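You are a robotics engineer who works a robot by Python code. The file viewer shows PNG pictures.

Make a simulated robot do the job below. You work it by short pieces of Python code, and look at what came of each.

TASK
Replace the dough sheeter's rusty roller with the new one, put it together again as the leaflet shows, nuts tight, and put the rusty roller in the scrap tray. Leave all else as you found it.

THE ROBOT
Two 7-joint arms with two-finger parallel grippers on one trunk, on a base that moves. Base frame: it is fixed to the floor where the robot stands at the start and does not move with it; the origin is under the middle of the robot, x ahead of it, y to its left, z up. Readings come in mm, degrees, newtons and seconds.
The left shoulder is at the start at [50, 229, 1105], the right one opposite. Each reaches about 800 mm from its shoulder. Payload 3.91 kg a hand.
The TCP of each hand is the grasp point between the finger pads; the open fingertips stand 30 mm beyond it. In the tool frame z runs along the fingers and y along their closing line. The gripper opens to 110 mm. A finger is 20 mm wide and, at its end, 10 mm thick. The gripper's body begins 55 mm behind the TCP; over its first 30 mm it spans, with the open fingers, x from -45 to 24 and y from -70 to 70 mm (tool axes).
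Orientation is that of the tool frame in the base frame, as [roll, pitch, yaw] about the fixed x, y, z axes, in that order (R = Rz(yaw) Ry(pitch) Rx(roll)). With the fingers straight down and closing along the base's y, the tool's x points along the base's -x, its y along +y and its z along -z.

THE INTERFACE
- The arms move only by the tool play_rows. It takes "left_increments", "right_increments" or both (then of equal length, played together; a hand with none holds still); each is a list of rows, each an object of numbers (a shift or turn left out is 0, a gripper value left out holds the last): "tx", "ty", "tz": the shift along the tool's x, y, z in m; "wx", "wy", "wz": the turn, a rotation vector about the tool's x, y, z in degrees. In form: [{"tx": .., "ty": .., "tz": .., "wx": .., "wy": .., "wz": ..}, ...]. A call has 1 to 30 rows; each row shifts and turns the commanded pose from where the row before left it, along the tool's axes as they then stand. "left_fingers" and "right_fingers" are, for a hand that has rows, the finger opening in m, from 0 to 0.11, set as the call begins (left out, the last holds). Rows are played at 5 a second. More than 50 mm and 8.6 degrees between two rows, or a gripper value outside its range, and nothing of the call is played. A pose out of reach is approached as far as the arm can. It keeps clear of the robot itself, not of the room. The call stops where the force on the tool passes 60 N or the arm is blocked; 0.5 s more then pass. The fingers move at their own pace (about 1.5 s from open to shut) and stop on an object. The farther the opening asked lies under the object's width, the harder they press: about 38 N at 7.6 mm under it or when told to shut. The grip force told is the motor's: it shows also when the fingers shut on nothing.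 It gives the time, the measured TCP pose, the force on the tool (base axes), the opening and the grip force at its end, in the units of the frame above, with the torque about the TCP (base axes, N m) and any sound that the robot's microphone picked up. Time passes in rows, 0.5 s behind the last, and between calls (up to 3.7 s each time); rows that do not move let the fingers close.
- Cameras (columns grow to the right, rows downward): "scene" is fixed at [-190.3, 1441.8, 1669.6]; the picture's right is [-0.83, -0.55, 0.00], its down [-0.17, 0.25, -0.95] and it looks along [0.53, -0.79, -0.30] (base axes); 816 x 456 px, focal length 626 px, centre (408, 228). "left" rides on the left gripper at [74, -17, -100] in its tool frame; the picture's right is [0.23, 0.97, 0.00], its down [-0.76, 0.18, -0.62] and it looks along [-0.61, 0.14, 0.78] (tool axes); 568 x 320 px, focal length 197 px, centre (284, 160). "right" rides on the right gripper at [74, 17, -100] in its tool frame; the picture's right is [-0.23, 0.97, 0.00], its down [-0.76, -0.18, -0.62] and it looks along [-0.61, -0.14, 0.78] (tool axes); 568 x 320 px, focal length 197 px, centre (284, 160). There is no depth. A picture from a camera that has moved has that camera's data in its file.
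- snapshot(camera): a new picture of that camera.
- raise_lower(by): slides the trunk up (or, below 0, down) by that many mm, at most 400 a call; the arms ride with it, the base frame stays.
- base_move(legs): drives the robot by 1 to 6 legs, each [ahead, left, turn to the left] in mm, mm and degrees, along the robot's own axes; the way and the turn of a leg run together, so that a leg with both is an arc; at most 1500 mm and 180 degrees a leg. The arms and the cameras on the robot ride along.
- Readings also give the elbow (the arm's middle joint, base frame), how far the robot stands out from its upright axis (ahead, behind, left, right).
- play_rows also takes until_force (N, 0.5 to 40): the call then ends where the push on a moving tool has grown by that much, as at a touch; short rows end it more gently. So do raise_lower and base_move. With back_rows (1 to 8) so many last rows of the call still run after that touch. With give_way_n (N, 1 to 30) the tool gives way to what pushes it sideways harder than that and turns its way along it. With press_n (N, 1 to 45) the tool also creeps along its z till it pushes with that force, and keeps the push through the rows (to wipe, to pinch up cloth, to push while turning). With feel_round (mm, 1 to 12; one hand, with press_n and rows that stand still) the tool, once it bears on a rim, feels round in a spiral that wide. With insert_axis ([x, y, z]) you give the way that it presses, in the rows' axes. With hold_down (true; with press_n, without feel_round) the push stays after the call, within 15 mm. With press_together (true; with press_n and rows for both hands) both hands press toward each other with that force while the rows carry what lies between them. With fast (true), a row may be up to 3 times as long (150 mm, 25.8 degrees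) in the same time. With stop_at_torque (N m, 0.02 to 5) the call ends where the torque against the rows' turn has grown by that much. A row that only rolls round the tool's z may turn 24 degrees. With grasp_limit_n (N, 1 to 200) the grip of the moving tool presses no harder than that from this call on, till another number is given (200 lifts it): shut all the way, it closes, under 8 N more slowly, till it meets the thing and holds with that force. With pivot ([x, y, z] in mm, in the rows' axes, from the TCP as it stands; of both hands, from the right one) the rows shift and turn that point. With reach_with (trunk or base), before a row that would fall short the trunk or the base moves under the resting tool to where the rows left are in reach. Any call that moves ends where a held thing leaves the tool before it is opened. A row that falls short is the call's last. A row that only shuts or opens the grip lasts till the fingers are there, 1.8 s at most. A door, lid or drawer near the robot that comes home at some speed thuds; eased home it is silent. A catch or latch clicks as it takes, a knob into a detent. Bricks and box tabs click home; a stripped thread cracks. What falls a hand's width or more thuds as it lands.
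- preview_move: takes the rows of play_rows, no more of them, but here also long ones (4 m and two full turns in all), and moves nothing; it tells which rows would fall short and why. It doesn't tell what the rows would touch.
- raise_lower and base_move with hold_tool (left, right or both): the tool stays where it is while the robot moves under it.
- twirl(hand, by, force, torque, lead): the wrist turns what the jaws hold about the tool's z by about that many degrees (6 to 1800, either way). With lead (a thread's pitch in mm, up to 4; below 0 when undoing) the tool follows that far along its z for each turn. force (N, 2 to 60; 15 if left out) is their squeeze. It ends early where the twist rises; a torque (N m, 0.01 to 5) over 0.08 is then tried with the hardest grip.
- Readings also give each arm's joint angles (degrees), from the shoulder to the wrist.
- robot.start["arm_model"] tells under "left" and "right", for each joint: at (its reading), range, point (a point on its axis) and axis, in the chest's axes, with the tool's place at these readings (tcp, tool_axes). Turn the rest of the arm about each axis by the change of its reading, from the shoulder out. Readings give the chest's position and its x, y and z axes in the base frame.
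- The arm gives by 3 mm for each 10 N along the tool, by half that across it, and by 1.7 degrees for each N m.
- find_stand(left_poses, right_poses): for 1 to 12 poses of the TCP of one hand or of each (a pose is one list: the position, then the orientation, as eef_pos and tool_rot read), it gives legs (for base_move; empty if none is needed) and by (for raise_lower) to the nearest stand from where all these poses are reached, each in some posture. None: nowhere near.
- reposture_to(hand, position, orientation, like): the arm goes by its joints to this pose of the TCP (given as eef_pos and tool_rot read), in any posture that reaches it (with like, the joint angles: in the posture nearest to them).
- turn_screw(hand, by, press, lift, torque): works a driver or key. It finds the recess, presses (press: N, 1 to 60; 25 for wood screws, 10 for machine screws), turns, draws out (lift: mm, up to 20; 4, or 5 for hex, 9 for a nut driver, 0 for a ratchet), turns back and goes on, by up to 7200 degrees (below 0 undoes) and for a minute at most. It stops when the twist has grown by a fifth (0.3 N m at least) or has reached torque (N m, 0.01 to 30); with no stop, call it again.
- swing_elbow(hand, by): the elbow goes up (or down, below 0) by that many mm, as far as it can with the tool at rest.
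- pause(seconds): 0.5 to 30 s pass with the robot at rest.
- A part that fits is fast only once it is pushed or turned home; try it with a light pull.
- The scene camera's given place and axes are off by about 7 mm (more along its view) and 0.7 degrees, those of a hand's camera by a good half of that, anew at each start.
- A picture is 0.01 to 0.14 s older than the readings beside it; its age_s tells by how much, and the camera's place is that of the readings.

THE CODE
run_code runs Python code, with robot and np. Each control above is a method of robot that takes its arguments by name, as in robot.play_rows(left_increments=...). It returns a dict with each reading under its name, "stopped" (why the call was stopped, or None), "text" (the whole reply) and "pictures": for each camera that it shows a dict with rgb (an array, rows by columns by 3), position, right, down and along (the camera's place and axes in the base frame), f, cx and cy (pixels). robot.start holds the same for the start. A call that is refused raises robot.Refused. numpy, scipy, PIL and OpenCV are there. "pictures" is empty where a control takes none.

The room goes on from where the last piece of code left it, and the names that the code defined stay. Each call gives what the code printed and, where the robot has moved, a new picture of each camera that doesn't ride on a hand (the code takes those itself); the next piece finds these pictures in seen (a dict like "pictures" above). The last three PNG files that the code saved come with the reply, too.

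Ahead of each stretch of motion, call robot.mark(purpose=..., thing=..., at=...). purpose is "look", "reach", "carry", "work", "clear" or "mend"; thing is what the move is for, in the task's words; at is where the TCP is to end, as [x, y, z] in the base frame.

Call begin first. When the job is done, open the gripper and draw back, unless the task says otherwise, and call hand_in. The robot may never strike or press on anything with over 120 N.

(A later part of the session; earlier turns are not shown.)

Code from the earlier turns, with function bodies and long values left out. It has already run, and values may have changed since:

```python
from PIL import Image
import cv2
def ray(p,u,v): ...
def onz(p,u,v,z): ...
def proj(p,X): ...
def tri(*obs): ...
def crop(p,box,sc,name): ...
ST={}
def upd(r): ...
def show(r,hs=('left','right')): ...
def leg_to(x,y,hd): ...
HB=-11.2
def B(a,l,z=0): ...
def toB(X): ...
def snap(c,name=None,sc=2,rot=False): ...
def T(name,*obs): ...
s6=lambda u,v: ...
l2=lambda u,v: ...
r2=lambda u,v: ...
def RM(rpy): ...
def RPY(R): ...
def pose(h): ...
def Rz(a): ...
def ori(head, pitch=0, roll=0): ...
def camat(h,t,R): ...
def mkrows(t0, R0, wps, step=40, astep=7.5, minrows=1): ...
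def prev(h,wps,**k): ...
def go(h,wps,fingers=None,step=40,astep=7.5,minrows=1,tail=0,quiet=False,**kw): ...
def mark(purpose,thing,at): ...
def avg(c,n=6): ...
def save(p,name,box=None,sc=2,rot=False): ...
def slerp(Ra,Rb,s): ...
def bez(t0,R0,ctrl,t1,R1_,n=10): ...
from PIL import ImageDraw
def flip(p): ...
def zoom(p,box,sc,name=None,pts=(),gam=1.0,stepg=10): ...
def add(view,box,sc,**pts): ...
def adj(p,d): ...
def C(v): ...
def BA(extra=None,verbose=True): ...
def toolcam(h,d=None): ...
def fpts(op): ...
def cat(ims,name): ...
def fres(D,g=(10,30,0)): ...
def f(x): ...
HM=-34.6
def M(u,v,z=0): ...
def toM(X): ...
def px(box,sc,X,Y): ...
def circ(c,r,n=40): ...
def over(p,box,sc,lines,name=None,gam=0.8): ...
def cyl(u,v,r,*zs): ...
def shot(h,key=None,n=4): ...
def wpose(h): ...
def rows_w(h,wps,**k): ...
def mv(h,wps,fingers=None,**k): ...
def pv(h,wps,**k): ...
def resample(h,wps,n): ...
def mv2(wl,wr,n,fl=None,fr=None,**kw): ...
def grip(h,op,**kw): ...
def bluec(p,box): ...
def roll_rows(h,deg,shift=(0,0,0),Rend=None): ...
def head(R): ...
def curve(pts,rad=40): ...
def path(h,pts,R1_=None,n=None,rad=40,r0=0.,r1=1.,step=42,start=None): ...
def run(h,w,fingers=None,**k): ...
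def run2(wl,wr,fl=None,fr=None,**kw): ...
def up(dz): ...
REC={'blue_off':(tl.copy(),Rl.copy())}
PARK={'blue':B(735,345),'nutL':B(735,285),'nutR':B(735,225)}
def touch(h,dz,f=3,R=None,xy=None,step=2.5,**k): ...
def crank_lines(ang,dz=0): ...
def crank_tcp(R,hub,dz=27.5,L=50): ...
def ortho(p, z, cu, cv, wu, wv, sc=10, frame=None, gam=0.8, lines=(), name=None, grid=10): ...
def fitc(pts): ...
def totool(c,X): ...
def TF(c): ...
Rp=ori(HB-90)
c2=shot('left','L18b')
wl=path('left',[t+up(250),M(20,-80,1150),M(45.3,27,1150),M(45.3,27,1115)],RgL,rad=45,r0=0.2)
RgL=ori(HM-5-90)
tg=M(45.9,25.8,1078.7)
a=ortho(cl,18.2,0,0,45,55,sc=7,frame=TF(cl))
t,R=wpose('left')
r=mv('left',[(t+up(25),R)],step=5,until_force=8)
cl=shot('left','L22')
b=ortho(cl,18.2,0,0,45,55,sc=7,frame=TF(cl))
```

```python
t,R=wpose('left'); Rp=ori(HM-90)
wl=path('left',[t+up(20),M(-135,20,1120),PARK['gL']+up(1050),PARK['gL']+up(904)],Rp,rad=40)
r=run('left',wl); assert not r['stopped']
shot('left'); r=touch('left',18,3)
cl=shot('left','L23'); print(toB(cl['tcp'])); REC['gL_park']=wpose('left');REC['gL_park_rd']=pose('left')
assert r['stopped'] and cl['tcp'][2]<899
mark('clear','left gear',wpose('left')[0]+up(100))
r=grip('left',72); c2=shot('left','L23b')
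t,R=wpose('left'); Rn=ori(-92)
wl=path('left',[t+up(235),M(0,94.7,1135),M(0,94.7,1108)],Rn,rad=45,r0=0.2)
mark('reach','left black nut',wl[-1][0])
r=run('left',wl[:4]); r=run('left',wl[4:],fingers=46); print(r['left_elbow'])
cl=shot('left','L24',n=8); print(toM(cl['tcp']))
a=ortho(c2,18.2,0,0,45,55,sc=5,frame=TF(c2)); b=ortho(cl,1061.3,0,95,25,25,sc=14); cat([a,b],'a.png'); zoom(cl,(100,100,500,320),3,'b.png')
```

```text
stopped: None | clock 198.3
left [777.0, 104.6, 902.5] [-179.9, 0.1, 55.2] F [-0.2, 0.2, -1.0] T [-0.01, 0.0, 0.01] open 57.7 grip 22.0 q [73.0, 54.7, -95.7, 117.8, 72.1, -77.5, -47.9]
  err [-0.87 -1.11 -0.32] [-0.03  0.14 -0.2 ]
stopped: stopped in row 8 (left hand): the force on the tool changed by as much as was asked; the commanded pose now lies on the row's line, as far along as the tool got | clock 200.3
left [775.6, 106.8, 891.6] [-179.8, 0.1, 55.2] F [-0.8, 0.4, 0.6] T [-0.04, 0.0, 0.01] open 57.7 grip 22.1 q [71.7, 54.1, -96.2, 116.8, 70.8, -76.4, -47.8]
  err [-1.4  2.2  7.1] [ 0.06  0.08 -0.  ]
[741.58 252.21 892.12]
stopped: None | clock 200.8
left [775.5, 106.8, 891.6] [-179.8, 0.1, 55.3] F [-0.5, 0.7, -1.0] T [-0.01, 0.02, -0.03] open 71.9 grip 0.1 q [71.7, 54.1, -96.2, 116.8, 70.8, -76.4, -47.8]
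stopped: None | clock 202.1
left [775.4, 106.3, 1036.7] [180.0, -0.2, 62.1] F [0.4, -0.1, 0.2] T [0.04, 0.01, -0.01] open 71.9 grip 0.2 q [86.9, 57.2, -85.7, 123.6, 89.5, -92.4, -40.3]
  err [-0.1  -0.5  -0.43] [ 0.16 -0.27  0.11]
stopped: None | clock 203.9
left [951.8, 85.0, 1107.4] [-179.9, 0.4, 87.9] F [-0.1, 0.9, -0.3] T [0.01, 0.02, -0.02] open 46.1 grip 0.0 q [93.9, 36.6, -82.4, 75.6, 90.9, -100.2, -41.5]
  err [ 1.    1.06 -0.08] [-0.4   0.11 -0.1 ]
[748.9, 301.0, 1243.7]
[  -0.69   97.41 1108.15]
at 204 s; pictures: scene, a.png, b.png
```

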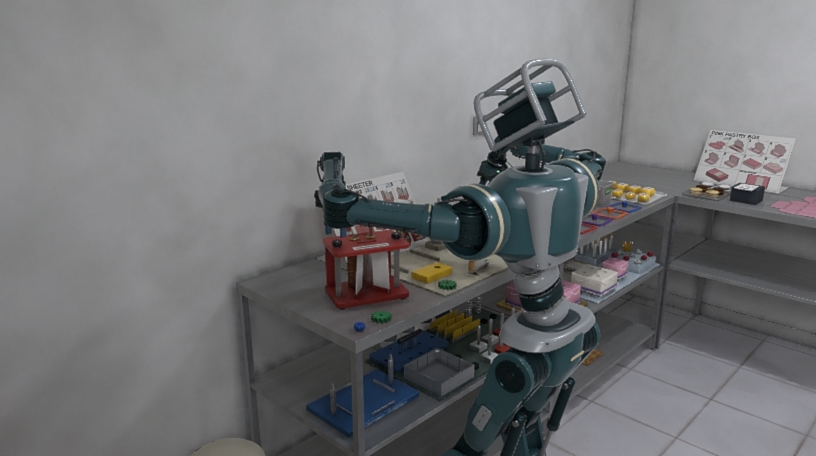

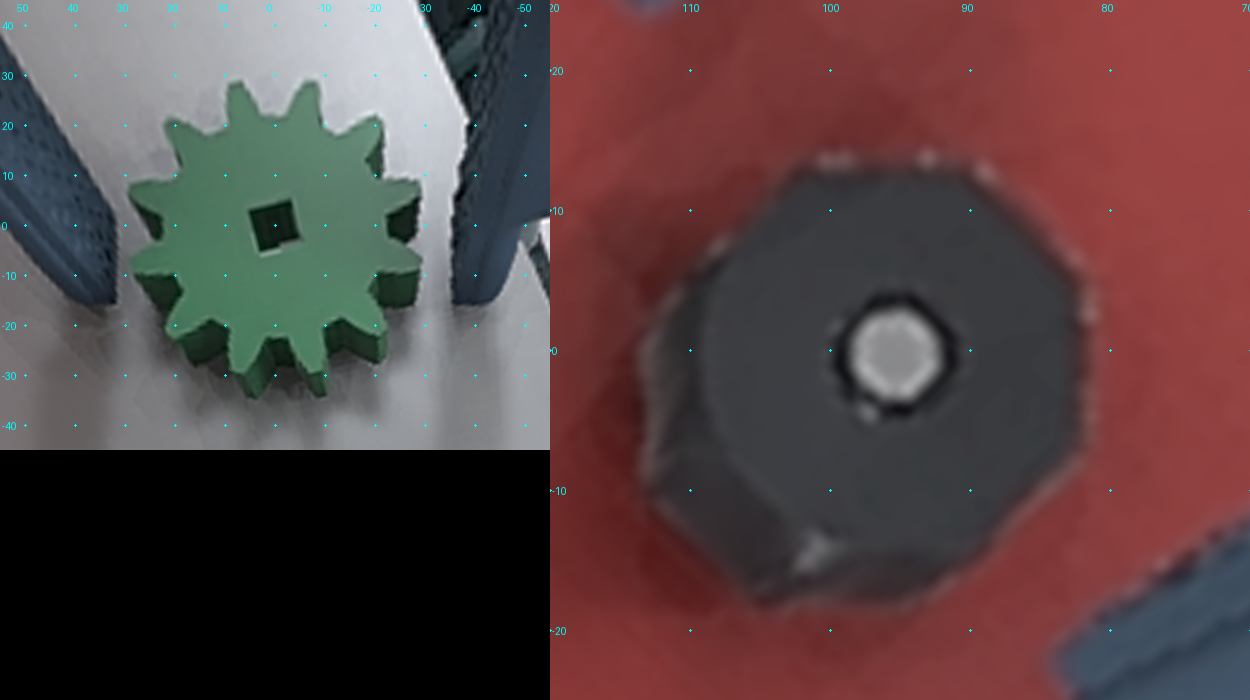

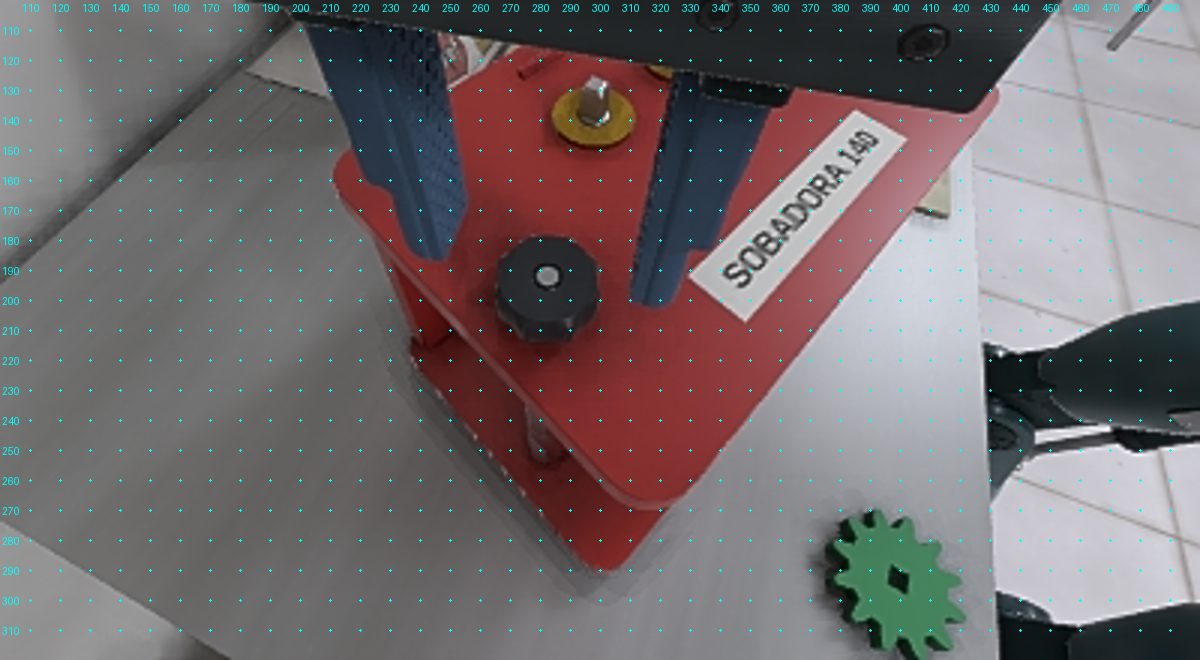

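```python
tg=M(-0.3,95.2,1078)
r=run('left',path('left',[tg],Rn,n=3))
cl=shot('left','L25'); a=ortho(cl,16.7,0,0,30,30,sc=9,frame=TF(cl))
mark('work','left black nut',tg+up(8))
r=upd(robot.twirl(hand='left',by=-1800,force=20,torque=1.0,lead=-1.5)); show(r,('left',)); print(r['text'].split('chest axes')[1], r['left_elbow'])
cl=shot('left','L26'); print(toM(cl['tcp'])); b=ortho(cl,16.7,0,0,30,30,sc=9,frame=TF(cl)); cat([a,b],'a.png')
LAB=[[M(-45.7,54.1,1043),M(-45.7,-55.5,1043),M(-23.8,-55.2,1043),M(-23.8,54.8,1043),M(-45.7,54.1,1043)]]
over(cl,(60,60,520,320),3,LAB,'b.png')
```

```text
stopped: None | clock 205.0
left [950.8, 81.5, 1077.3] [-179.9, 0.3, 88.3] F [-0.6, 0.3, -0.6] T [-0.03, 0.03, -0.01] open 46.1 grip 0.1 q [93.1, 37.3, -86.6, 77.2, 91.5, -95.5, -40.2]
  err [-0.07 -1.46  0.05] [-0.3   0.11  0.3 ]
stopped: None | clock 267.4
left [951.8, 81.9, 1081.8] [179.7, 0.2, -81.9] F [0.2, 0.1, 0.6] T [0.0, 0.01, 0.04] open 45.4 grip 0.0 q [72.5, 29.9, -50.4, 76.4, 66.1, -115.1, 145.5]
: [[0.9802, -0.1979, 0.0], [0.1979, 0.9802, 0.0], [0.0, 0.0, 1.0]]
fingers rolled: -910.0
strokes: 6 [752.4, 273.2, 1149.5]
[  -0.01   96.03 1081.28]
at 267 s; pictures: scene, a.png, b.png
```

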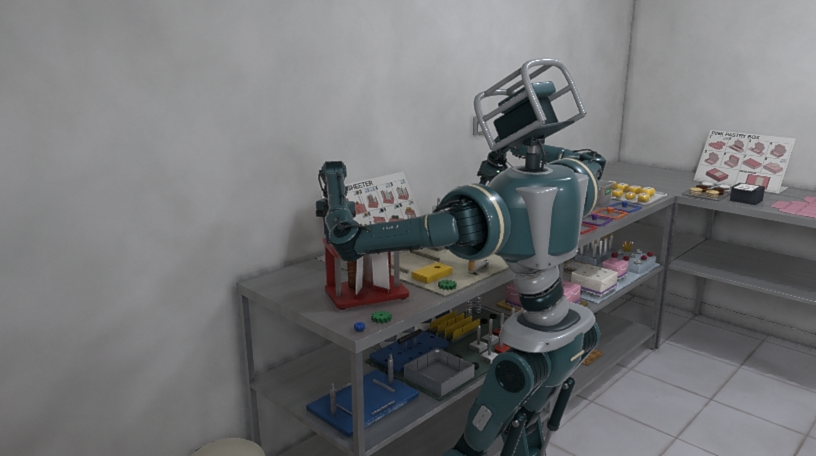

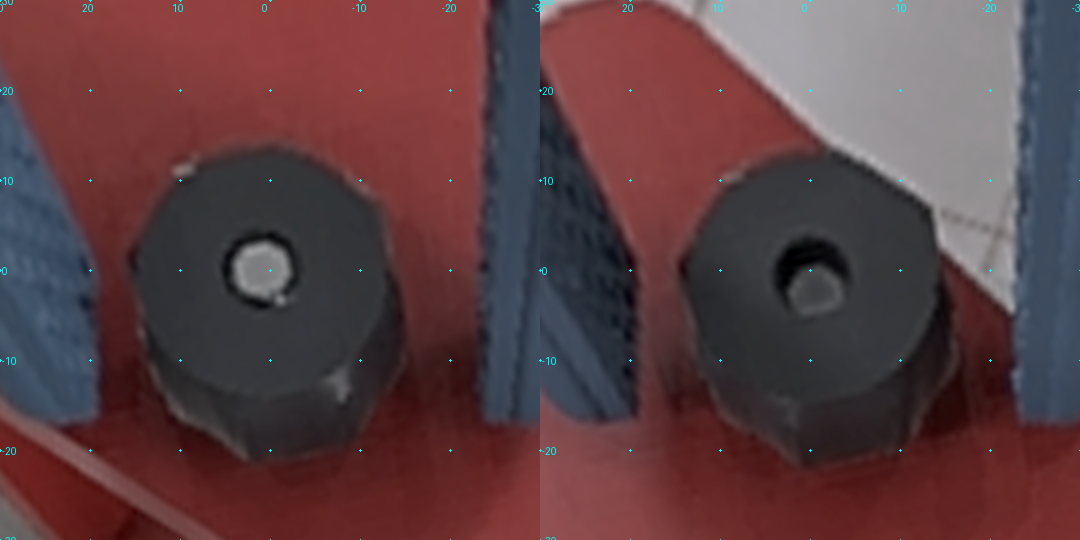

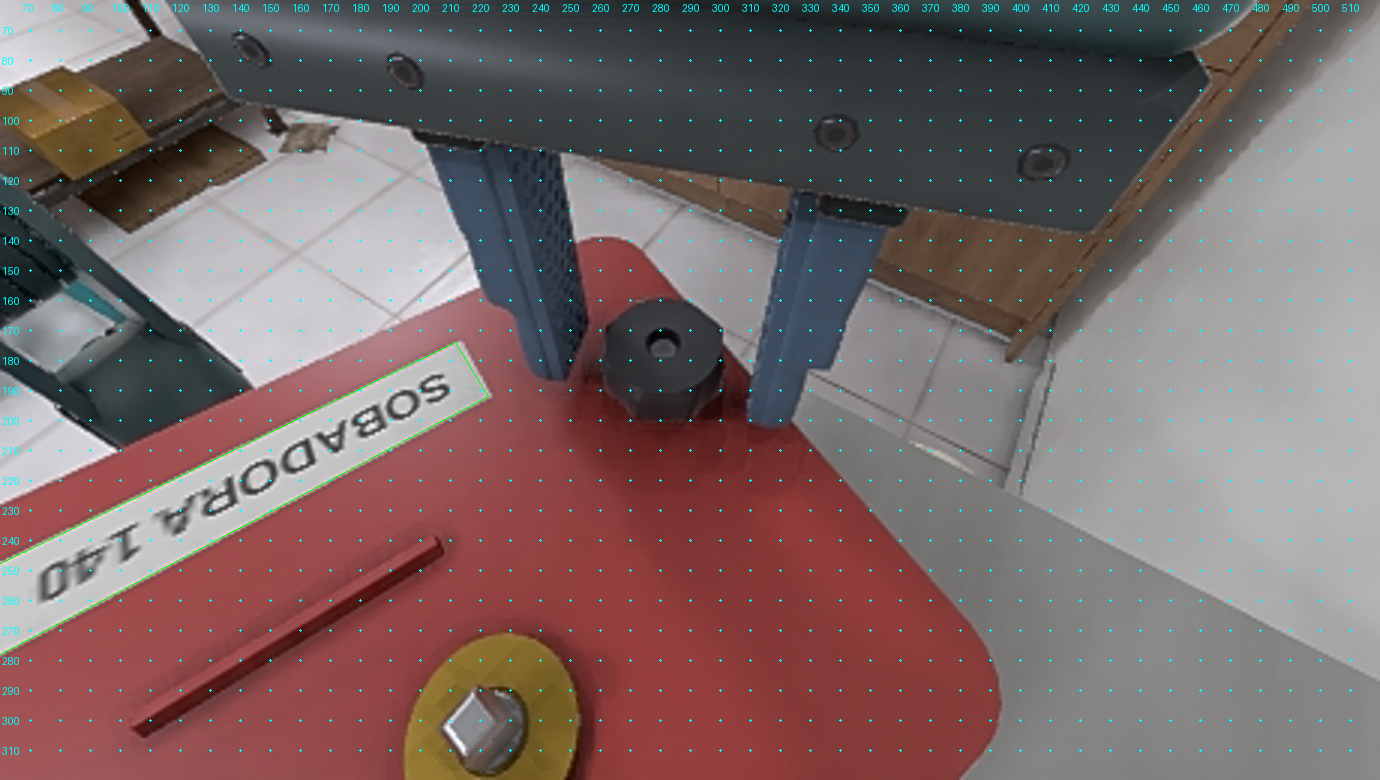

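```python
r=upd(robot.swing_elbow(hand='left',by=110))
r=upd(robot.play_rows(left_increments=roll_rows('left',235))); show(r,('left',)); print(r['left_elbow'])
r=upd(robot.twirl(hand='left',by=-1800,force=20,lead=-1.5)); show(r,('left',)); print(r['text'].split('chest axes')[1], r['left_elbow'])
cl=shot('left','L27'); print(toM(cl['tcp'])); ortho(cl,16.7,0,0,30,30,sc=9,frame=TF(cl),name='a.png')
```

```text
stopped: None | clock 271.6
left [951.7, 82.0, 1081.8] [-179.7, 0.4, 42.9] F [-0.3, 0.6, -0.3] T [0.0, 0.0, -0.02] open 45.4 grip 0.0 q [96.2, 36.9, -90.9, 76.3, 94.5, -94.2, -86.0]
[747.9, 300.6, 1251.1]
stopped: it has come off its thread and is still held | clock 306.1
left [952.1, 81.7, 1088.7] [179.7, -0.3, -76.8] F [-0.1, 0.4, 0.2] T [0.02, 0.0, -0.03] open 28.0 grip 17.8 q [77.5, 32.6, -58.0, 76.3, 73.2, -111.2, 152.4]
: [[0.9802, -0.1979, 0.0], [0.1979, 0.9802, 0.0], [0.0, 0.0, 1.0]]
fingers rolled: -600.0
strokes: 4
stopped: it has come off its thread and is still held [757.2, 283.6, 1176.0]
[   0.4    95.92 1087.07]
at 306 s; pictures: scene, a.png
```

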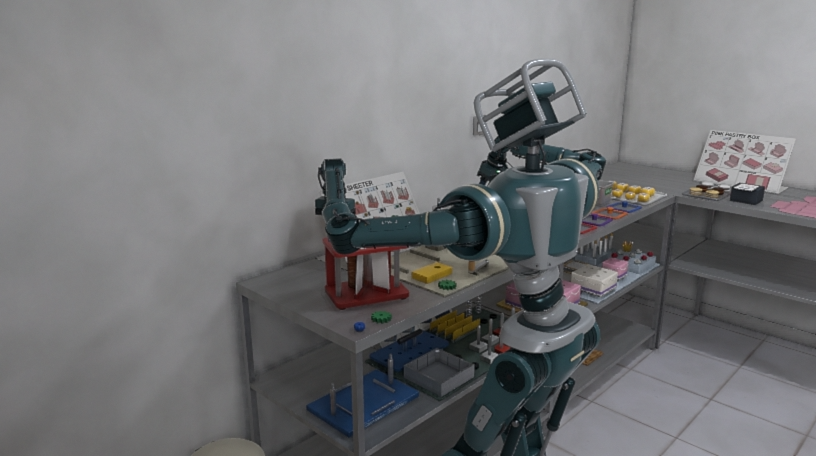

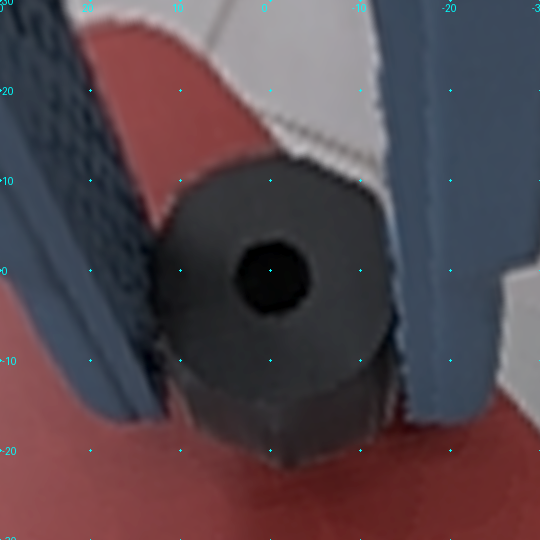

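```python
def place_nut(key,Rp,via,zt=896):
    t,R=wpose('left'); REC[key+'_off']=(t.copy(),R.copy())
    w0=[(t+up(s),R) for s in(5,12,21)]
    wl=w0+path('left',[t+up(34)]+via+[PARK[key]+up(1040),PARK[key]+up(zt+11)],Rp,rad=40,start=w0[-1])
    pr=pv('left',wl,step=49.5,astep=8.5); assert 'every row' in pr['text']
    r=run('left',wl); assert not r['stopped']; print(r['left_elbow'])
    shot('left'); r=touch('left',20,3)
    c=shot('left','Lp_'+key); print(toB(c['tcp'])); REC[key+'_park']=wpose('left');REC[key+'_park_rd']=pose('left')
    assert r['stopped'] and abs(c['tcp'][2]-zt)<5
    return c
PARK['nutL']=B(797,350)
mark('carry','left black nut',PARK['nutL']+up(896))
c=place_nut('nutL',ori(HM),[M(-125,120,1115)])
zoom(c,(100,100,500,320),3,'b.png')
```

```text
20 rows: every row is in reach
stopped: None | clock 310.6
left [848.4, 188.4, 908.7] [-179.8, 0.0, 145.4] F [-0.1, 0.5, -0.5] T [-0.02, -0.03, -0.02] open 27.8 grip 22.0 q [67.7, 62.3, -84.6, 104.4, 76.4, -78.6, 19.8]
  err [-0.73 -0.55  0.07] [-0.16  0.11  0.  ]
[660.5, 418.6, 1164.1]
stopped: stopped in row 7 (left hand): the force on the tool changed by as much as was asked; the commanded pose now lies on the row's line, as far along as the tool got | clock 312.4
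left [849.0, 189.7, 897.6] [-179.8, 0.0, 145.6] F [0.6, 1.0, 0.7] T [0.02, 0.0, 0.01] open 27.8 grip 22.1 q [66.4, 61.8, -84.9, 103.4, 75.5, -77.3, 19.7]
  err [0.6 1.3 8.9] [0.  0.  0.2]
[797.33 348.38 896.92]
at 312 s; pictures: scene, b.png
```

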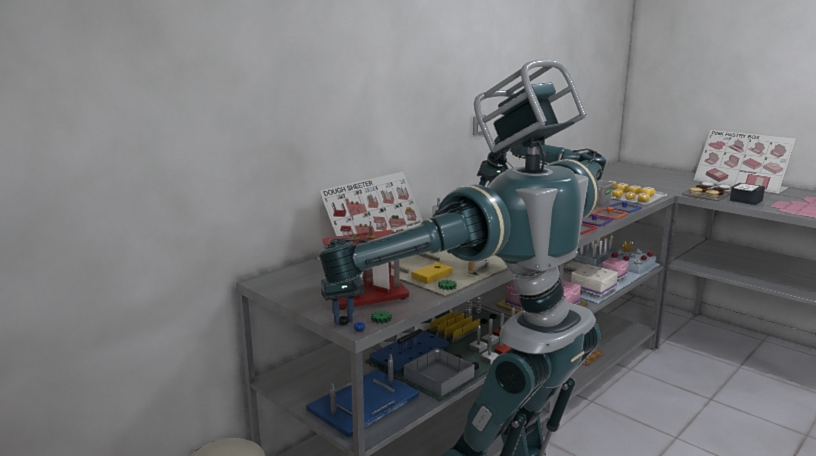

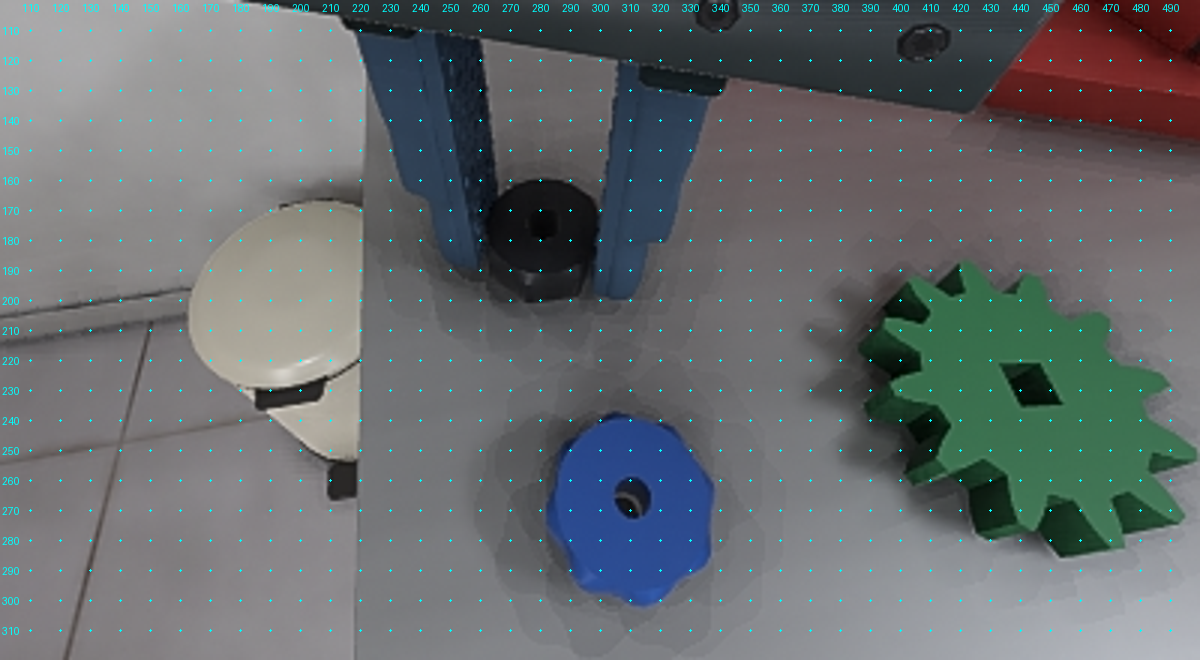

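```python
mark('clear','left black nut',wpose('left')[0]+up(100))
r=grip('left',44); shot('left','Lp_nutLb'); shot('right')
t,R=wpose('left')
for roll in(90,-90):
    Rpl=ori(HM,90,roll); print(roll,'tool x in M',Rz(HM).T@Rpl[:,0])
    wl=path('left',[t+up(150),M(-125,10,1045),M(-108,0,1036)],Rpl,rad=50,r0=0.15)
    pv('left',wl+[(M(-37,0,1036),Rpl),(M(-37,0,1110),Rpl)],step=49.5,astep=8.5)
Rn2=ori(-100)
wr=path('right',[B(820,-150,1160),M(0,-94.7,1150),M(0,-94.7,1108)],Rn2,rad=50)
pv('right',wr,step=49.5,astep=8.5)
```

```text
stopped: None | clock 313.1
left [849.0, 189.7, 897.6] [-179.8, 0.0, 145.6] F [0.3, -1.0, -1.0] T [0.04, 0.0, -0.01] open 44.1 grip 0.1 q [66.4, 61.8, -84.9, 103.4, 75.5, -77.3, 19.7]
90 tool x in M [-0.  1. -0.]
22 rows: left hand would fall short: row 12, 13, 14, 15 (row 12: joint 4 at its end (1 is at the shoulder); short by 8.0 mm and 4.0 degrees; another posture of the arm reaches the last pose; with reach_with the robot looks for a place from which the rows are in reach)
-90 tool x in M [ 0. -1. -0.]
21 rows: every row is in reach
13 rows: every row is in reach
at 313 s; pictures: scene
```

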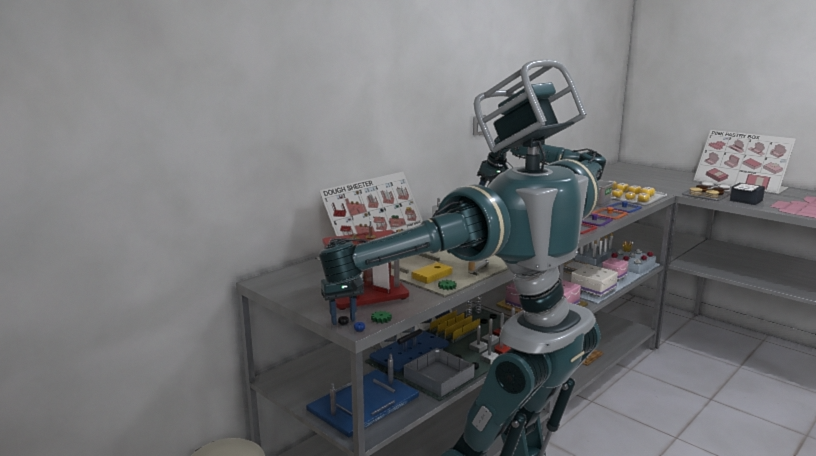

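```python
def shoulder(h):
    A=np.array(ST['chest axes']).T; return np.array(ST['chest position'])+A@np.array([50,229 if h=='left' else -229,0])
def wd(h,w): return [int(np.linalg.norm(t-R[:,2]*190-shoulder(h))) for t,R in w]
Rpl=ori(HM,90,90)
t,R=wpose('left')
print(ST['chest position'],ST['trunk travel left (down, up)'])
wl=path('left',[t+up(150),M(-125,10,1045),M(-108,0,1036)],Rpl,rad=50,r0=0.15); print(wd('left',wl))
def two(h,pts,Rm,R1_,n1,n2,rad=50):
    base=path(h,pts,None,n=n1+n2,rad=rad); R0=wpose(h)[1]
    return [(p,slerp(R0,Rm,(i+1)/n1) if i<n1 else slerp(Rm,R1_,(i+1-n1)/n2)) for i,(p,_) in enumerate(base)]
for Rm,n1,n2 in[(ori(HM,0,75),10,11),(ori(HM+20,45,80),9,7),(ori(HM+30,60,100),11,7)]:
    wl=two('left',[t+up(150),M(-125,0,1045),M(-105,0,1036)],Rm,Rpl,n1,n2); print(wd('left',wl))
    pv('left',wl+[(M(-37,0,1036),Rpl),(M(-37,0,1110),Rpl)],step=49.5,astep=8.5)
```

```text
[368.0, -27.0, 1221.5] [-441.0, 62.0]
[407, 403, 393, 369, 346, 325, 305, 285, 267, 249, 233, 222, 217, 216, 220, 228, 245, 266]
[408, 404, 400, 397, 394, 392, 390, 388, 387, 384, 357, 328, 301, 275, 252, 234, 222, 218, 224, 243, 268]
25 rows: left hand would fall short: row 17, 18, 19 (row 17: joint 4 at its end (1 is at the shoulder); short by 7.0 mm and 4.0 degrees; another posture of the arm reaches the last pose; with reach_with the robot looks for a place from which the rows are in reach)
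[391, 370, 350, 331, 313, 297, 281, 266, 251, 234, 223, 217, 217, 224, 242, 268]
20 rows: left hand would fall short: row 11, 12, 13, 14 (row 11: joint 4 at its end (1 is at the shoulder); short by 9.0 mm and 3.0 degrees; another posture of the arm reaches the last pose; with reach_with the robot looks for a place from which the rows are in reach)
[392, 371, 351, 331, 313, 295, 278, 263, 247, 234, 223, 217, 214, 215, 219, 228, 246, 268]
22 rows: left hand would fall short: row 11, 12, 13, 14 (row 11: joint 4 at its end (1 is at the shoulder); short by 7.0 mm and 3.0 degrees; another posture of the arm reaches the last pose; with reach_with the robot looks for a place from which the rows are in reach)
at 313 s; pictures: scene
```

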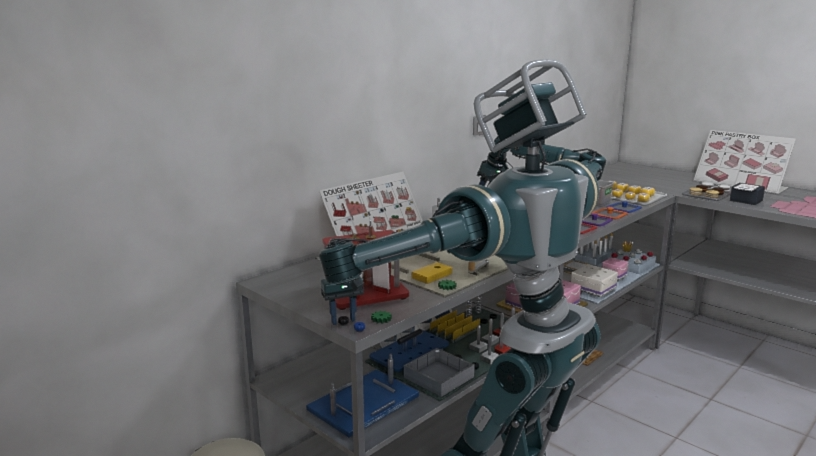

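```python
wl=path('left',[t+up(95),M(-112,50,995),M(-106,0,1010),M(-106,0,1036)],Rpl,rad=40,r0=0.17); print(wd('left',wl),len(wl))
for p_,R_ in wl: print(toM(p_).round(),end=' ')
pr=pv('left',wl+[(M(-37,0,1036),Rpl),(M(-37,0,1110),Rpl)],step=49.5,astep=8.5)
# clearance of the hand's body from the sheeter's front (u=-62) along the way
hb_=np.array([[x,y,z] for x in(-45,24) for y in(-70,70) for z in(-55,-190)]+[[x,y,30] for x in(-10,10) for y in(-35,35)]+[[100,-17,-100]])
print([ (int(max(toM(p_+R_@q)[0] for q in hb_ if toM(p_+R_@q)[2]<1050 or q[2]>0)),int(min((p_+R_@q)[2] for q in hb_))) for p_,R_ in wl])
```

```text
[408, 404, 400, 377, 354, 332, 310, 291, 275, 263, 255, 250, 248, 248, 251, 254, 257, 267] 18
[-144.  124.  904.] [-144.  124.  918.] [-144.  124.  932.] [-144.  124.  946.] [-144.  124.  959.] [-143.  121.  973.] [-140.  114.  984.] [-135.  103.  990.] [-130.   91.  993.] [-124.   78.  994.] [-119.   65.  995.] [-115.   52.  997.] [-112.   39.  999.] [-109.   26. 1002.] [-108.   13. 1007.] [-106.    3. 1015.] [-106.    0. 1028.] [-106.    0. 1036.] 22 rows: every row is in reach
[(-99, 874), (-99, 887), (-99, 901), (-99, 912), (-99, 922), (-118, 933), (-111, 941), (-103, 946), (-94, 947), (-86, 947), (-80, 948), (-75, 949), (-71, 952), (-69, 952), (-69, 950), (-70, 953), (-72, 961), (-75, 966)]
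at 313 s; pictures: scene
```

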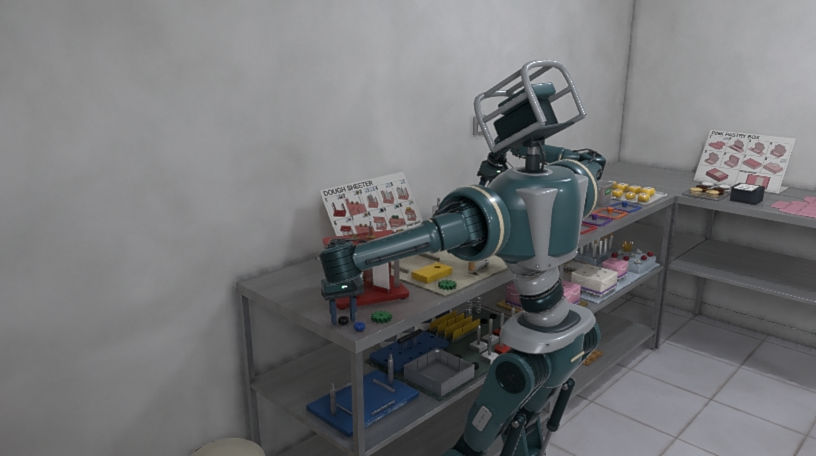

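```python
wl=path('left',[t+up(95),M(-122,50,992),M(-116,0,1008),M(-112,0,1036)],Rpl,rad=40,r0=0.17); print(wd('left',wl))
pr=pv('left',wl,step=49.5,astep=8.5); assert 'every' in pr['text']
wr=path('right',[B(820,-150,1160),M(0,-94.7,1150),M(0,-94.7,1108)],Rn2,rad=50,n=len(wl))
mark('reach','right black nut and top plate',wr[-1][0])
r=run2(wl,wr,fr=46); print(r['left_elbow'],r['right_elbow'])
cl=shot('left','L28',n=8); cr=shot('right','R19',n=8); print(toM(cl['tcp']),toM(cr['tcp']))
ortho(cr,1061.3,0,-95,25,25,sc=14,name='a.png')
im=zoom(cl,(0,100,568,320),3,gam=0.7).rotate(90,expand=True); im.save('b.png')
```

```text
[408, 404, 400, 377, 354, 331, 309, 288, 272, 259, 249, 244, 241, 242, 244, 248, 252, 263]
18 rows: every row is in reach
stopped: None | clock 317.1
left [803.2, 69.3, 1034.9] [90.0, -0.2, 55.2] F [-0.7, 0.0, 0.5] T [0.03, 0.0, 0.0] open 44.1 grip 0.1 q [52.5, 72.2, -98.5, 136.8, -57.8, -52.6, 24.8]
right [845.4, -75.2, 1109.5] [-180.0, -0.2, 79.6] F [0.3, -0.5, 0.6] T [0.03, 0.03, 0.01] open 46.0 grip 0.0 q [99.0, 3.1, -88.0, 72.6, -81.9, 94.9, -21.1]
[607.0, 452.8, 1148.5] [674.1, -318.7, 1269.9]
[-115.91    0.26 1034.93] [   1.88  -95.25 1109.26]
at 317 s; pictures: scene, a.png, b.png
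```

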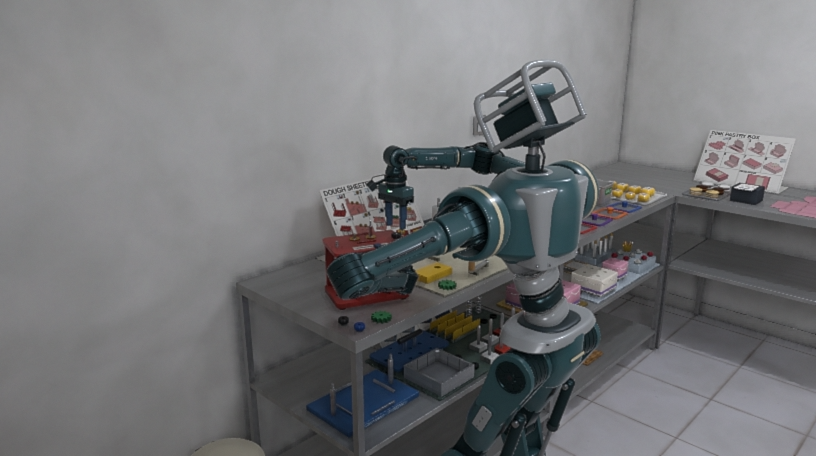

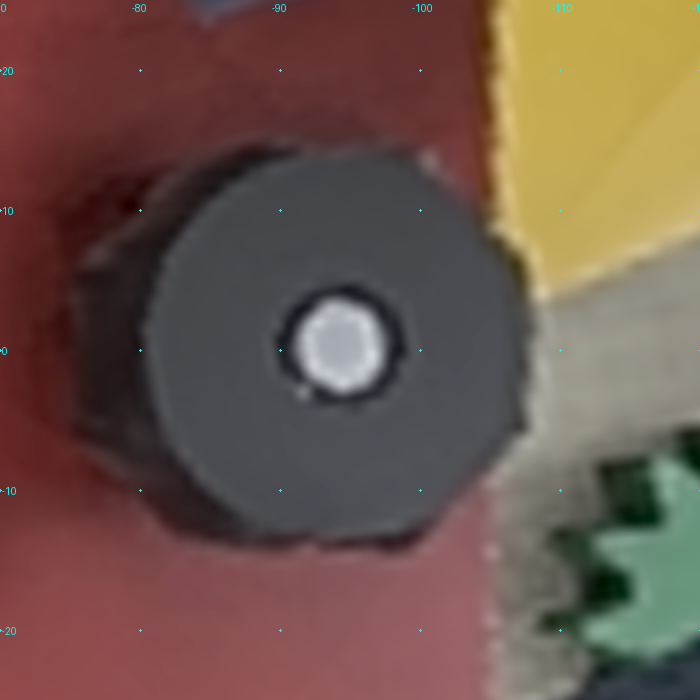

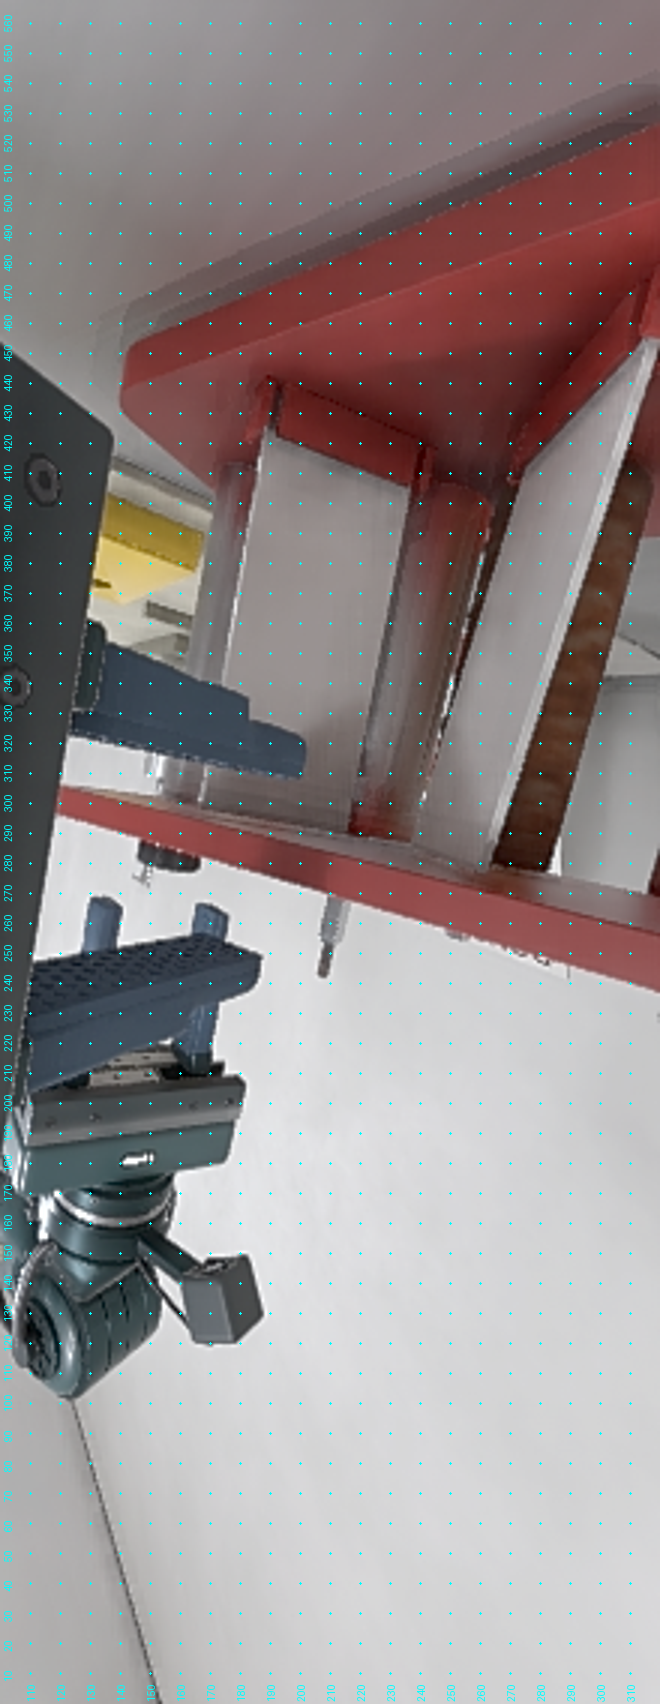

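```python
tg=M(0.4,-94.4,1078)
r=run('right',path('right',[tg],Rn2,n=3))
cr=shot('right','R20'); a=ortho(cr,16.7,0,0,30,30,sc=9,frame=TF(cr))
mark('work','right black nut',tg+up(8))
r=upd(robot.twirl(hand='right',by=-1800,force=20,torque=1.0,lead=-1.5)); show(r,('right',)); print(r['text'].split('chest axes')[1], r['right_elbow'])
cr=shot('right','R21'); print(toM(cr['tcp'])); b=ortho(cr,16.7,0,0,30,30,sc=9,frame=TF(cr)); cat([a,b],'a.png')
```

```text
stopped: None | clock 318.0
right [844.4, -72.2, 1077.6] [179.8, 0.3, 80.4] F [-0.4, 0.3, -1.0] T [0.03, -0.01, 0.01] open 46.0 grip 0.0 q [96.3, 3.2, -90.1, 74.2, -84.3, 92.1, -20.7]
  err [-0.27  1.46 -0.64] [-0.33 -0.15  0.4 ]
stopped: None | clock 391.8
right [845.1, -74.7, 1080.6] [-180.0, 0.7, -149.9] F [0.0, 0.1, -0.8] T [0.02, -0.01, 0.03] open 44.3 grip 0.0 q [93.7, 3.7, -85.6, 74.8, -88.0, 94.9, -150.2]
: [[0.9802, -0.1979, 0.0], [0.1979, 0.9802, 0.0], [0.0, 0.0, 1.0]]
fingers rolled: -1030.0
strokes: 7 [677.6, -324.9, 1242.1]
[  -0.07  -94.49 1081.17]
at 392 s; pictures: scene, a.png
```

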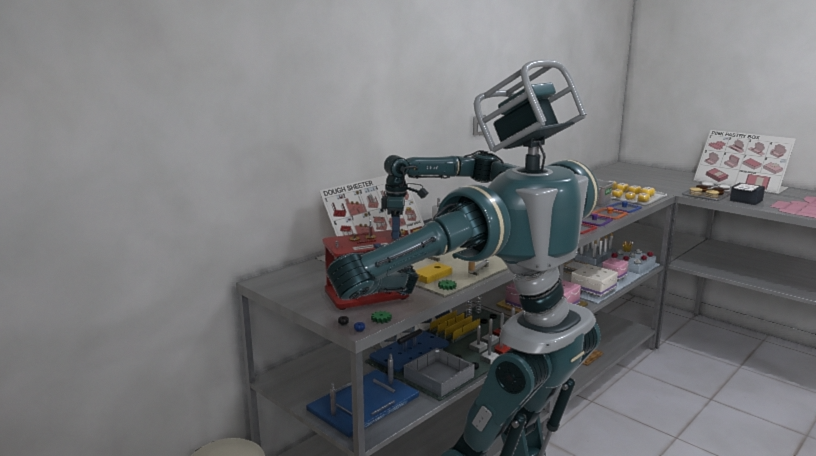

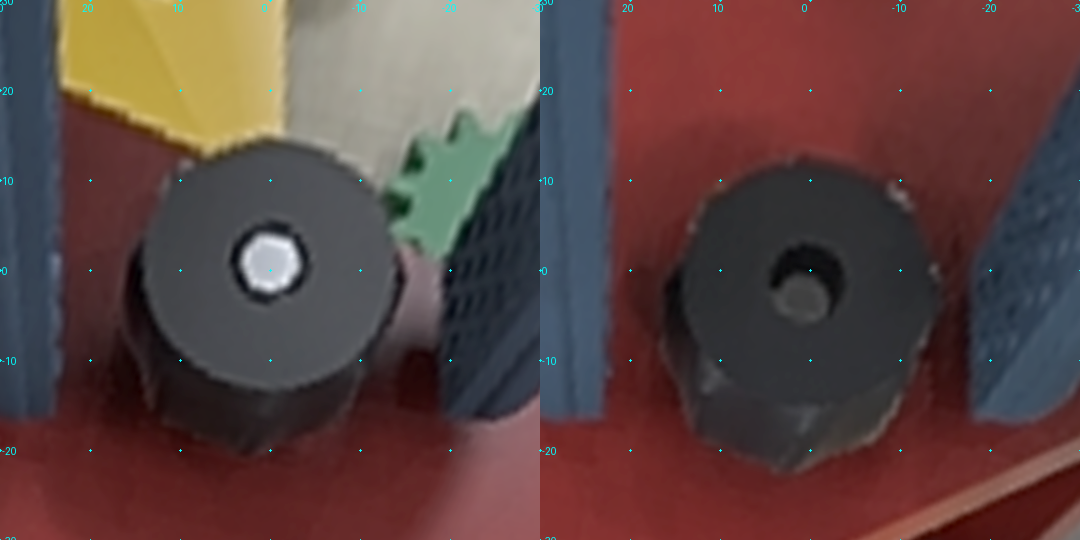

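```python
r=upd(robot.play_rows(right_increments=roll_rows('right',180)))
r=upd(robot.twirl(hand='right',by=-1800,force=20,lead=-1.5)); show(r,('right',)); print(r['text'].split('chest axes')[1], r['right_elbow'])
cr=shot('right','R22'); print(toM(cr['tcp'])); ortho(cr,16.7,0,0,30,30,sc=9,frame=TF(cr),name='a.png')
def rect(p,name=None,look=None,f=500,W=1100,H=900,gam=0.7,lines=()):
    # virtual upright camera at the same place, looking at a point
    al=np.array(look)-p['position']; al/=np.linalg.norm(al); ri=np.cross(al,[0,0,1.]); ri/=np.linalg.norm(ri); dn=np.cross(al,ri)
    q=dict(position=p['position'],right=ri,down=dn,along=al,f=f,cx=W/2,cy=H/2)
    xx,yy=np.meshgrid(np.arange(W)+.5,np.arange(H)+.5)
    X=p['position']+al+((xx-W/2)/f)[...,None]*ri+((yy-H/2)/f)[...,None]*dn
    m=proj(p,X.reshape(-1,3)).reshape(H,W,2).astype(np.float32)-.5
    q['rgb']=cv2.remap(p['rgb'],m[...,0],m[...,1],cv2.INTER_CUBIC)
    im=Image.fromarray((255*(q['rgb']/255.)**gam).astype(np.uint8)); d=ImageDraw.Draw(im)
    for ln in lines: d.line([tuple(proj(q,x)) for x in ln],fill=(0,255,0))
    if name: im.save(name)
    q['im']=im
    return q
cl=shot('left','L29',n=8)
q=rect(cl,'b.png',M(0,0,1014),f=1000,W=1100,H=1200)
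```

```text
stopped: it has come off its thread and is still held | clock 427.3
right [844.7, -75.5, 1088.4] [179.8, 0.5, -149.9] F [0.1, -0.3, -0.2] T [0.02, -0.04, 0.03] open 28.1 grip 17.9 q [94.0, 3.7, -84.7, 74.5, -87.6, 95.8, -150.4]
: [[0.9802, -0.1979, 0.0], [0.1979, 0.9802, 0.0], [0.0, 0.0, 1.0]]
fingers rolled: -540.0
strokes: 4
stopped: it has come off its thread and is still held [675.3, -323.1, 1245.9]
[   0.46  -95.53 1089.56]
at 427 s; pictures: scene, a.png, b.png
```

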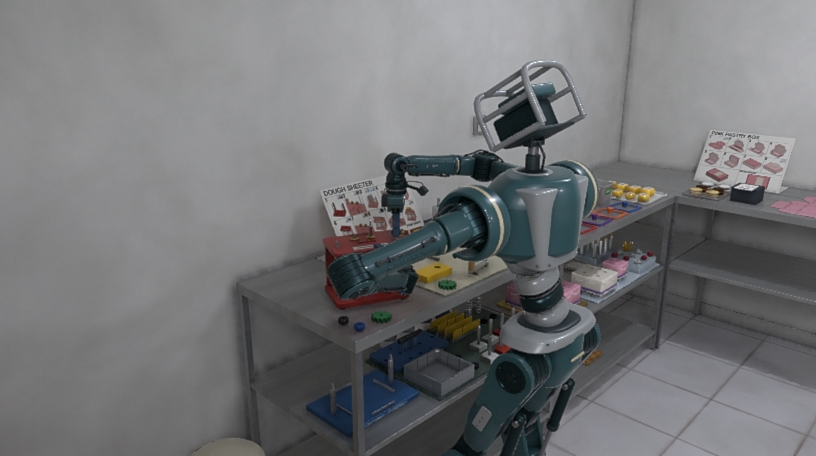

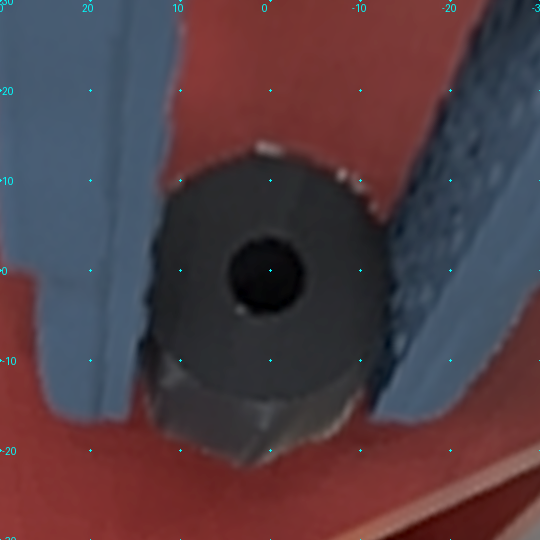

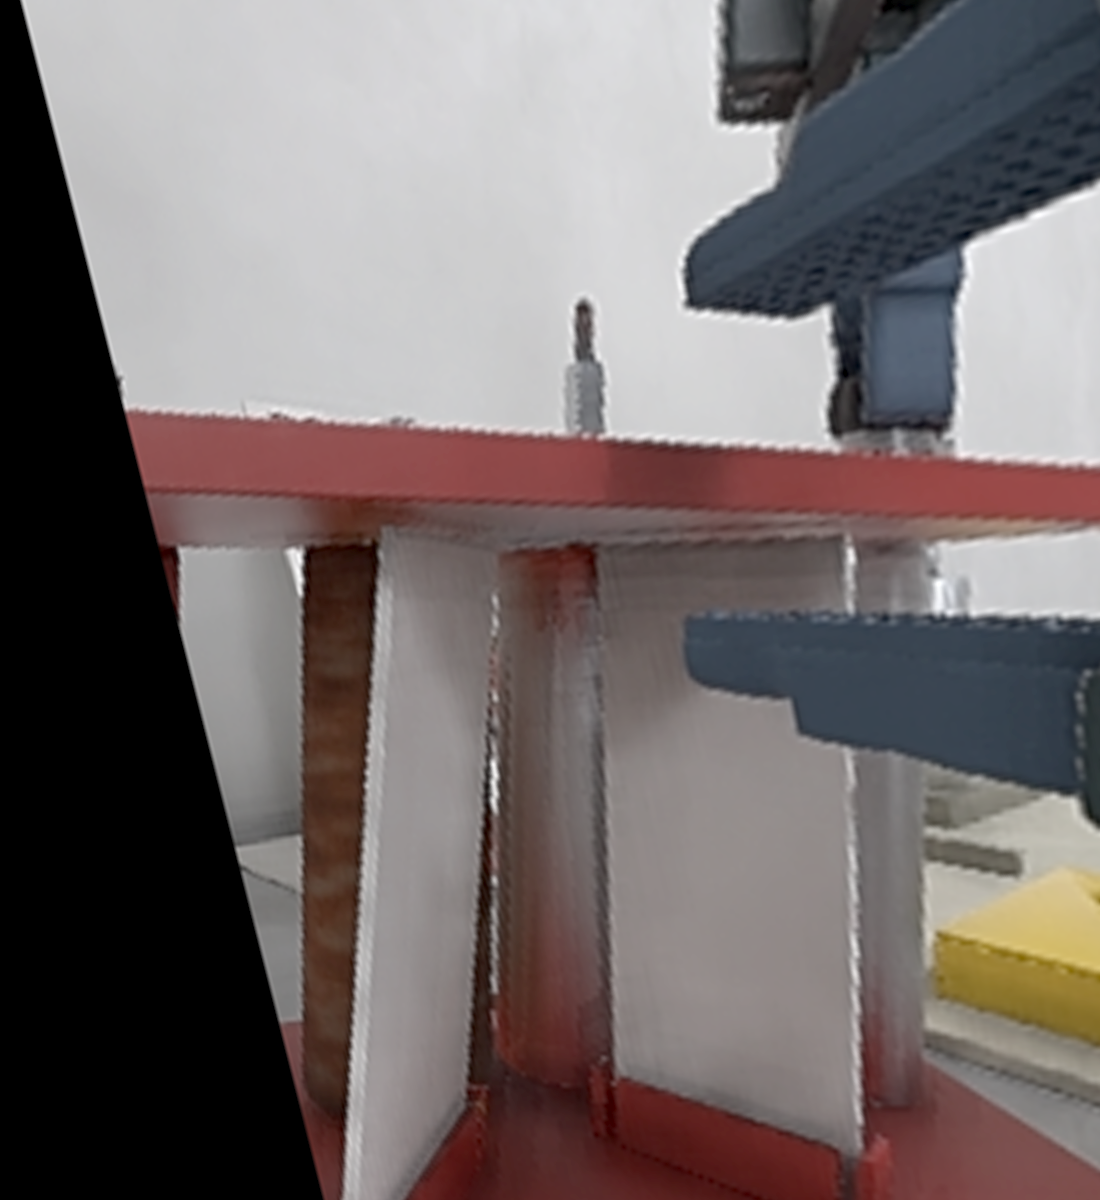

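```python
def place_nut(h,key,Rp,via,zt):
    t,R=wpose(h); REC[key+'_off']=(t.copy(),R.copy())
    w0=[(t+up(s),R) for s in(5,12,21)]
    wl=w0+path(h,[t+up(34)]+via+[PARK[key]+up(1020),PARK[key]+up(zt+11)],Rp,rad=40,start=w0[-1])
    pr=pv(h,wl,step=49.5,astep=8.5); assert 'every row' in pr['text']
    r=run(h,wl); assert not r['stopped']
    shot(h); r=touch(h,20,3)
    c=shot(h,'Lp_'+key); print(toB(c['tcp'])); REC[key+'_park']=wpose(h);REC[key+'_park_rd']=pose(h)
    assert r['stopped'] and abs(c['tcp'][2]-zt)<5
    return c
PARK['nutR']=B(868,-232)
mark('carry','right black nut',PARK['nutR']+up(902))
c=place_nut('right','nutR',ori(-55),[B(855,-120,1110)],902)
mark('clear','right black nut',wpose('right')[0]+up(100))
r=grip('right',44); c=shot('right','Lp_nutRb')
zoom(c,(100,100,500,320),3,'a.png')
def onu(p,x,y,u):
    o,d=ray(p,x,y); o=toM(o); d=Rz(HM).T@d; return o+d*(u-o[0])/d[0]
for x,y in[(300,418),(300,499),(700,441),(700,511),(1000,460),(1000,522)]: print(onu(q,x,y,-62.3))
for n,o in dict(gl=[(C('L1'),*px((195,105),6,535,485)),(C('R1'),*px((10,120),5,556,527))],gr=[(C('L1'),*px((195,105),6,749,610)),(C('R1'),*px((10,120),5,752,560)),(q,862,1152)]).items():
    X,e=tri(*o);print(n,toM(X),e)
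print('inner R',toM(onz(q,615,1075,905)),'inner L',toM(onz(q,470,1095,905)), 'front tops',onu(q,385,530,-42),onu(q,850,540,-42))
```

```text
15 rows: every row is in reach
stopped: None | clock 430.7
right [806.1, -394.4, 911.7] [-179.9, -0.2, 124.9] F [-0.4, -1.1, -1.2] T [-0.01, 0.01, 0.02] open 27.9 grip 36.6 q [75.5, 48.0, -90.5, 86.8, -98.9, 78.4, -96.6]
  err [-0.9   0.94 -0.14] [ 0.11  0.2  -0.1 ]
stopped: stopped in row 5 (right hand): the force on the tool changed by as much as was asked; the commanded pose now lies on the row's line, as far along as the tool got | clock 432.2
right [805.6, -394.6, 904.6] [-180.0, -0.4, 125.1] F [-0.2, 0.6, 0.6] T [0.03, 0.03, 0.0] open 27.9 grip 36.9 q [74.9, 47.7, -90.7, 86.4, -99.2, 77.7, -96.9]
  err [-0.5 -0.2 12.9] [0.22 0.03 0.2 ]
[ 868.37 -231.78  903.31]
stopped: None | clock 432.7
right [805.5, -394.7, 904.5] [-180.0, -0.4, 125.1] F [-0.4, 0.2, 0.5] T [-0.02, 0.01, 0.01] open 43.6 grip 0.1 q [74.9, 47.7, -90.7, 86.4, -99.2, 77.7, -96.9]
[ -62.3    63.28 1041.91]
[ -62.3    63.29 1029.59]
[ -62.3    -5.28 1042.09]
[ -62.3    -5.29 1029.79]
[ -62.3   -72.46 1041.92]
[ -62.3   -72.48 1029.6 ]
gl [-45.04  51.59 889.2 ] [0.6, 0.6]
gr [-44.81 -53.34 898.2 ] [0.8, 1.2, 0.5]
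inner R [ -8.19 -12.89 905.  ] inner L [ -5.68  20.84 905.  ] front tops [ -42.     46.46 1026.54] [ -42.    -51.99 1026.71]
at 433 s; pictures: scene, a.png
```

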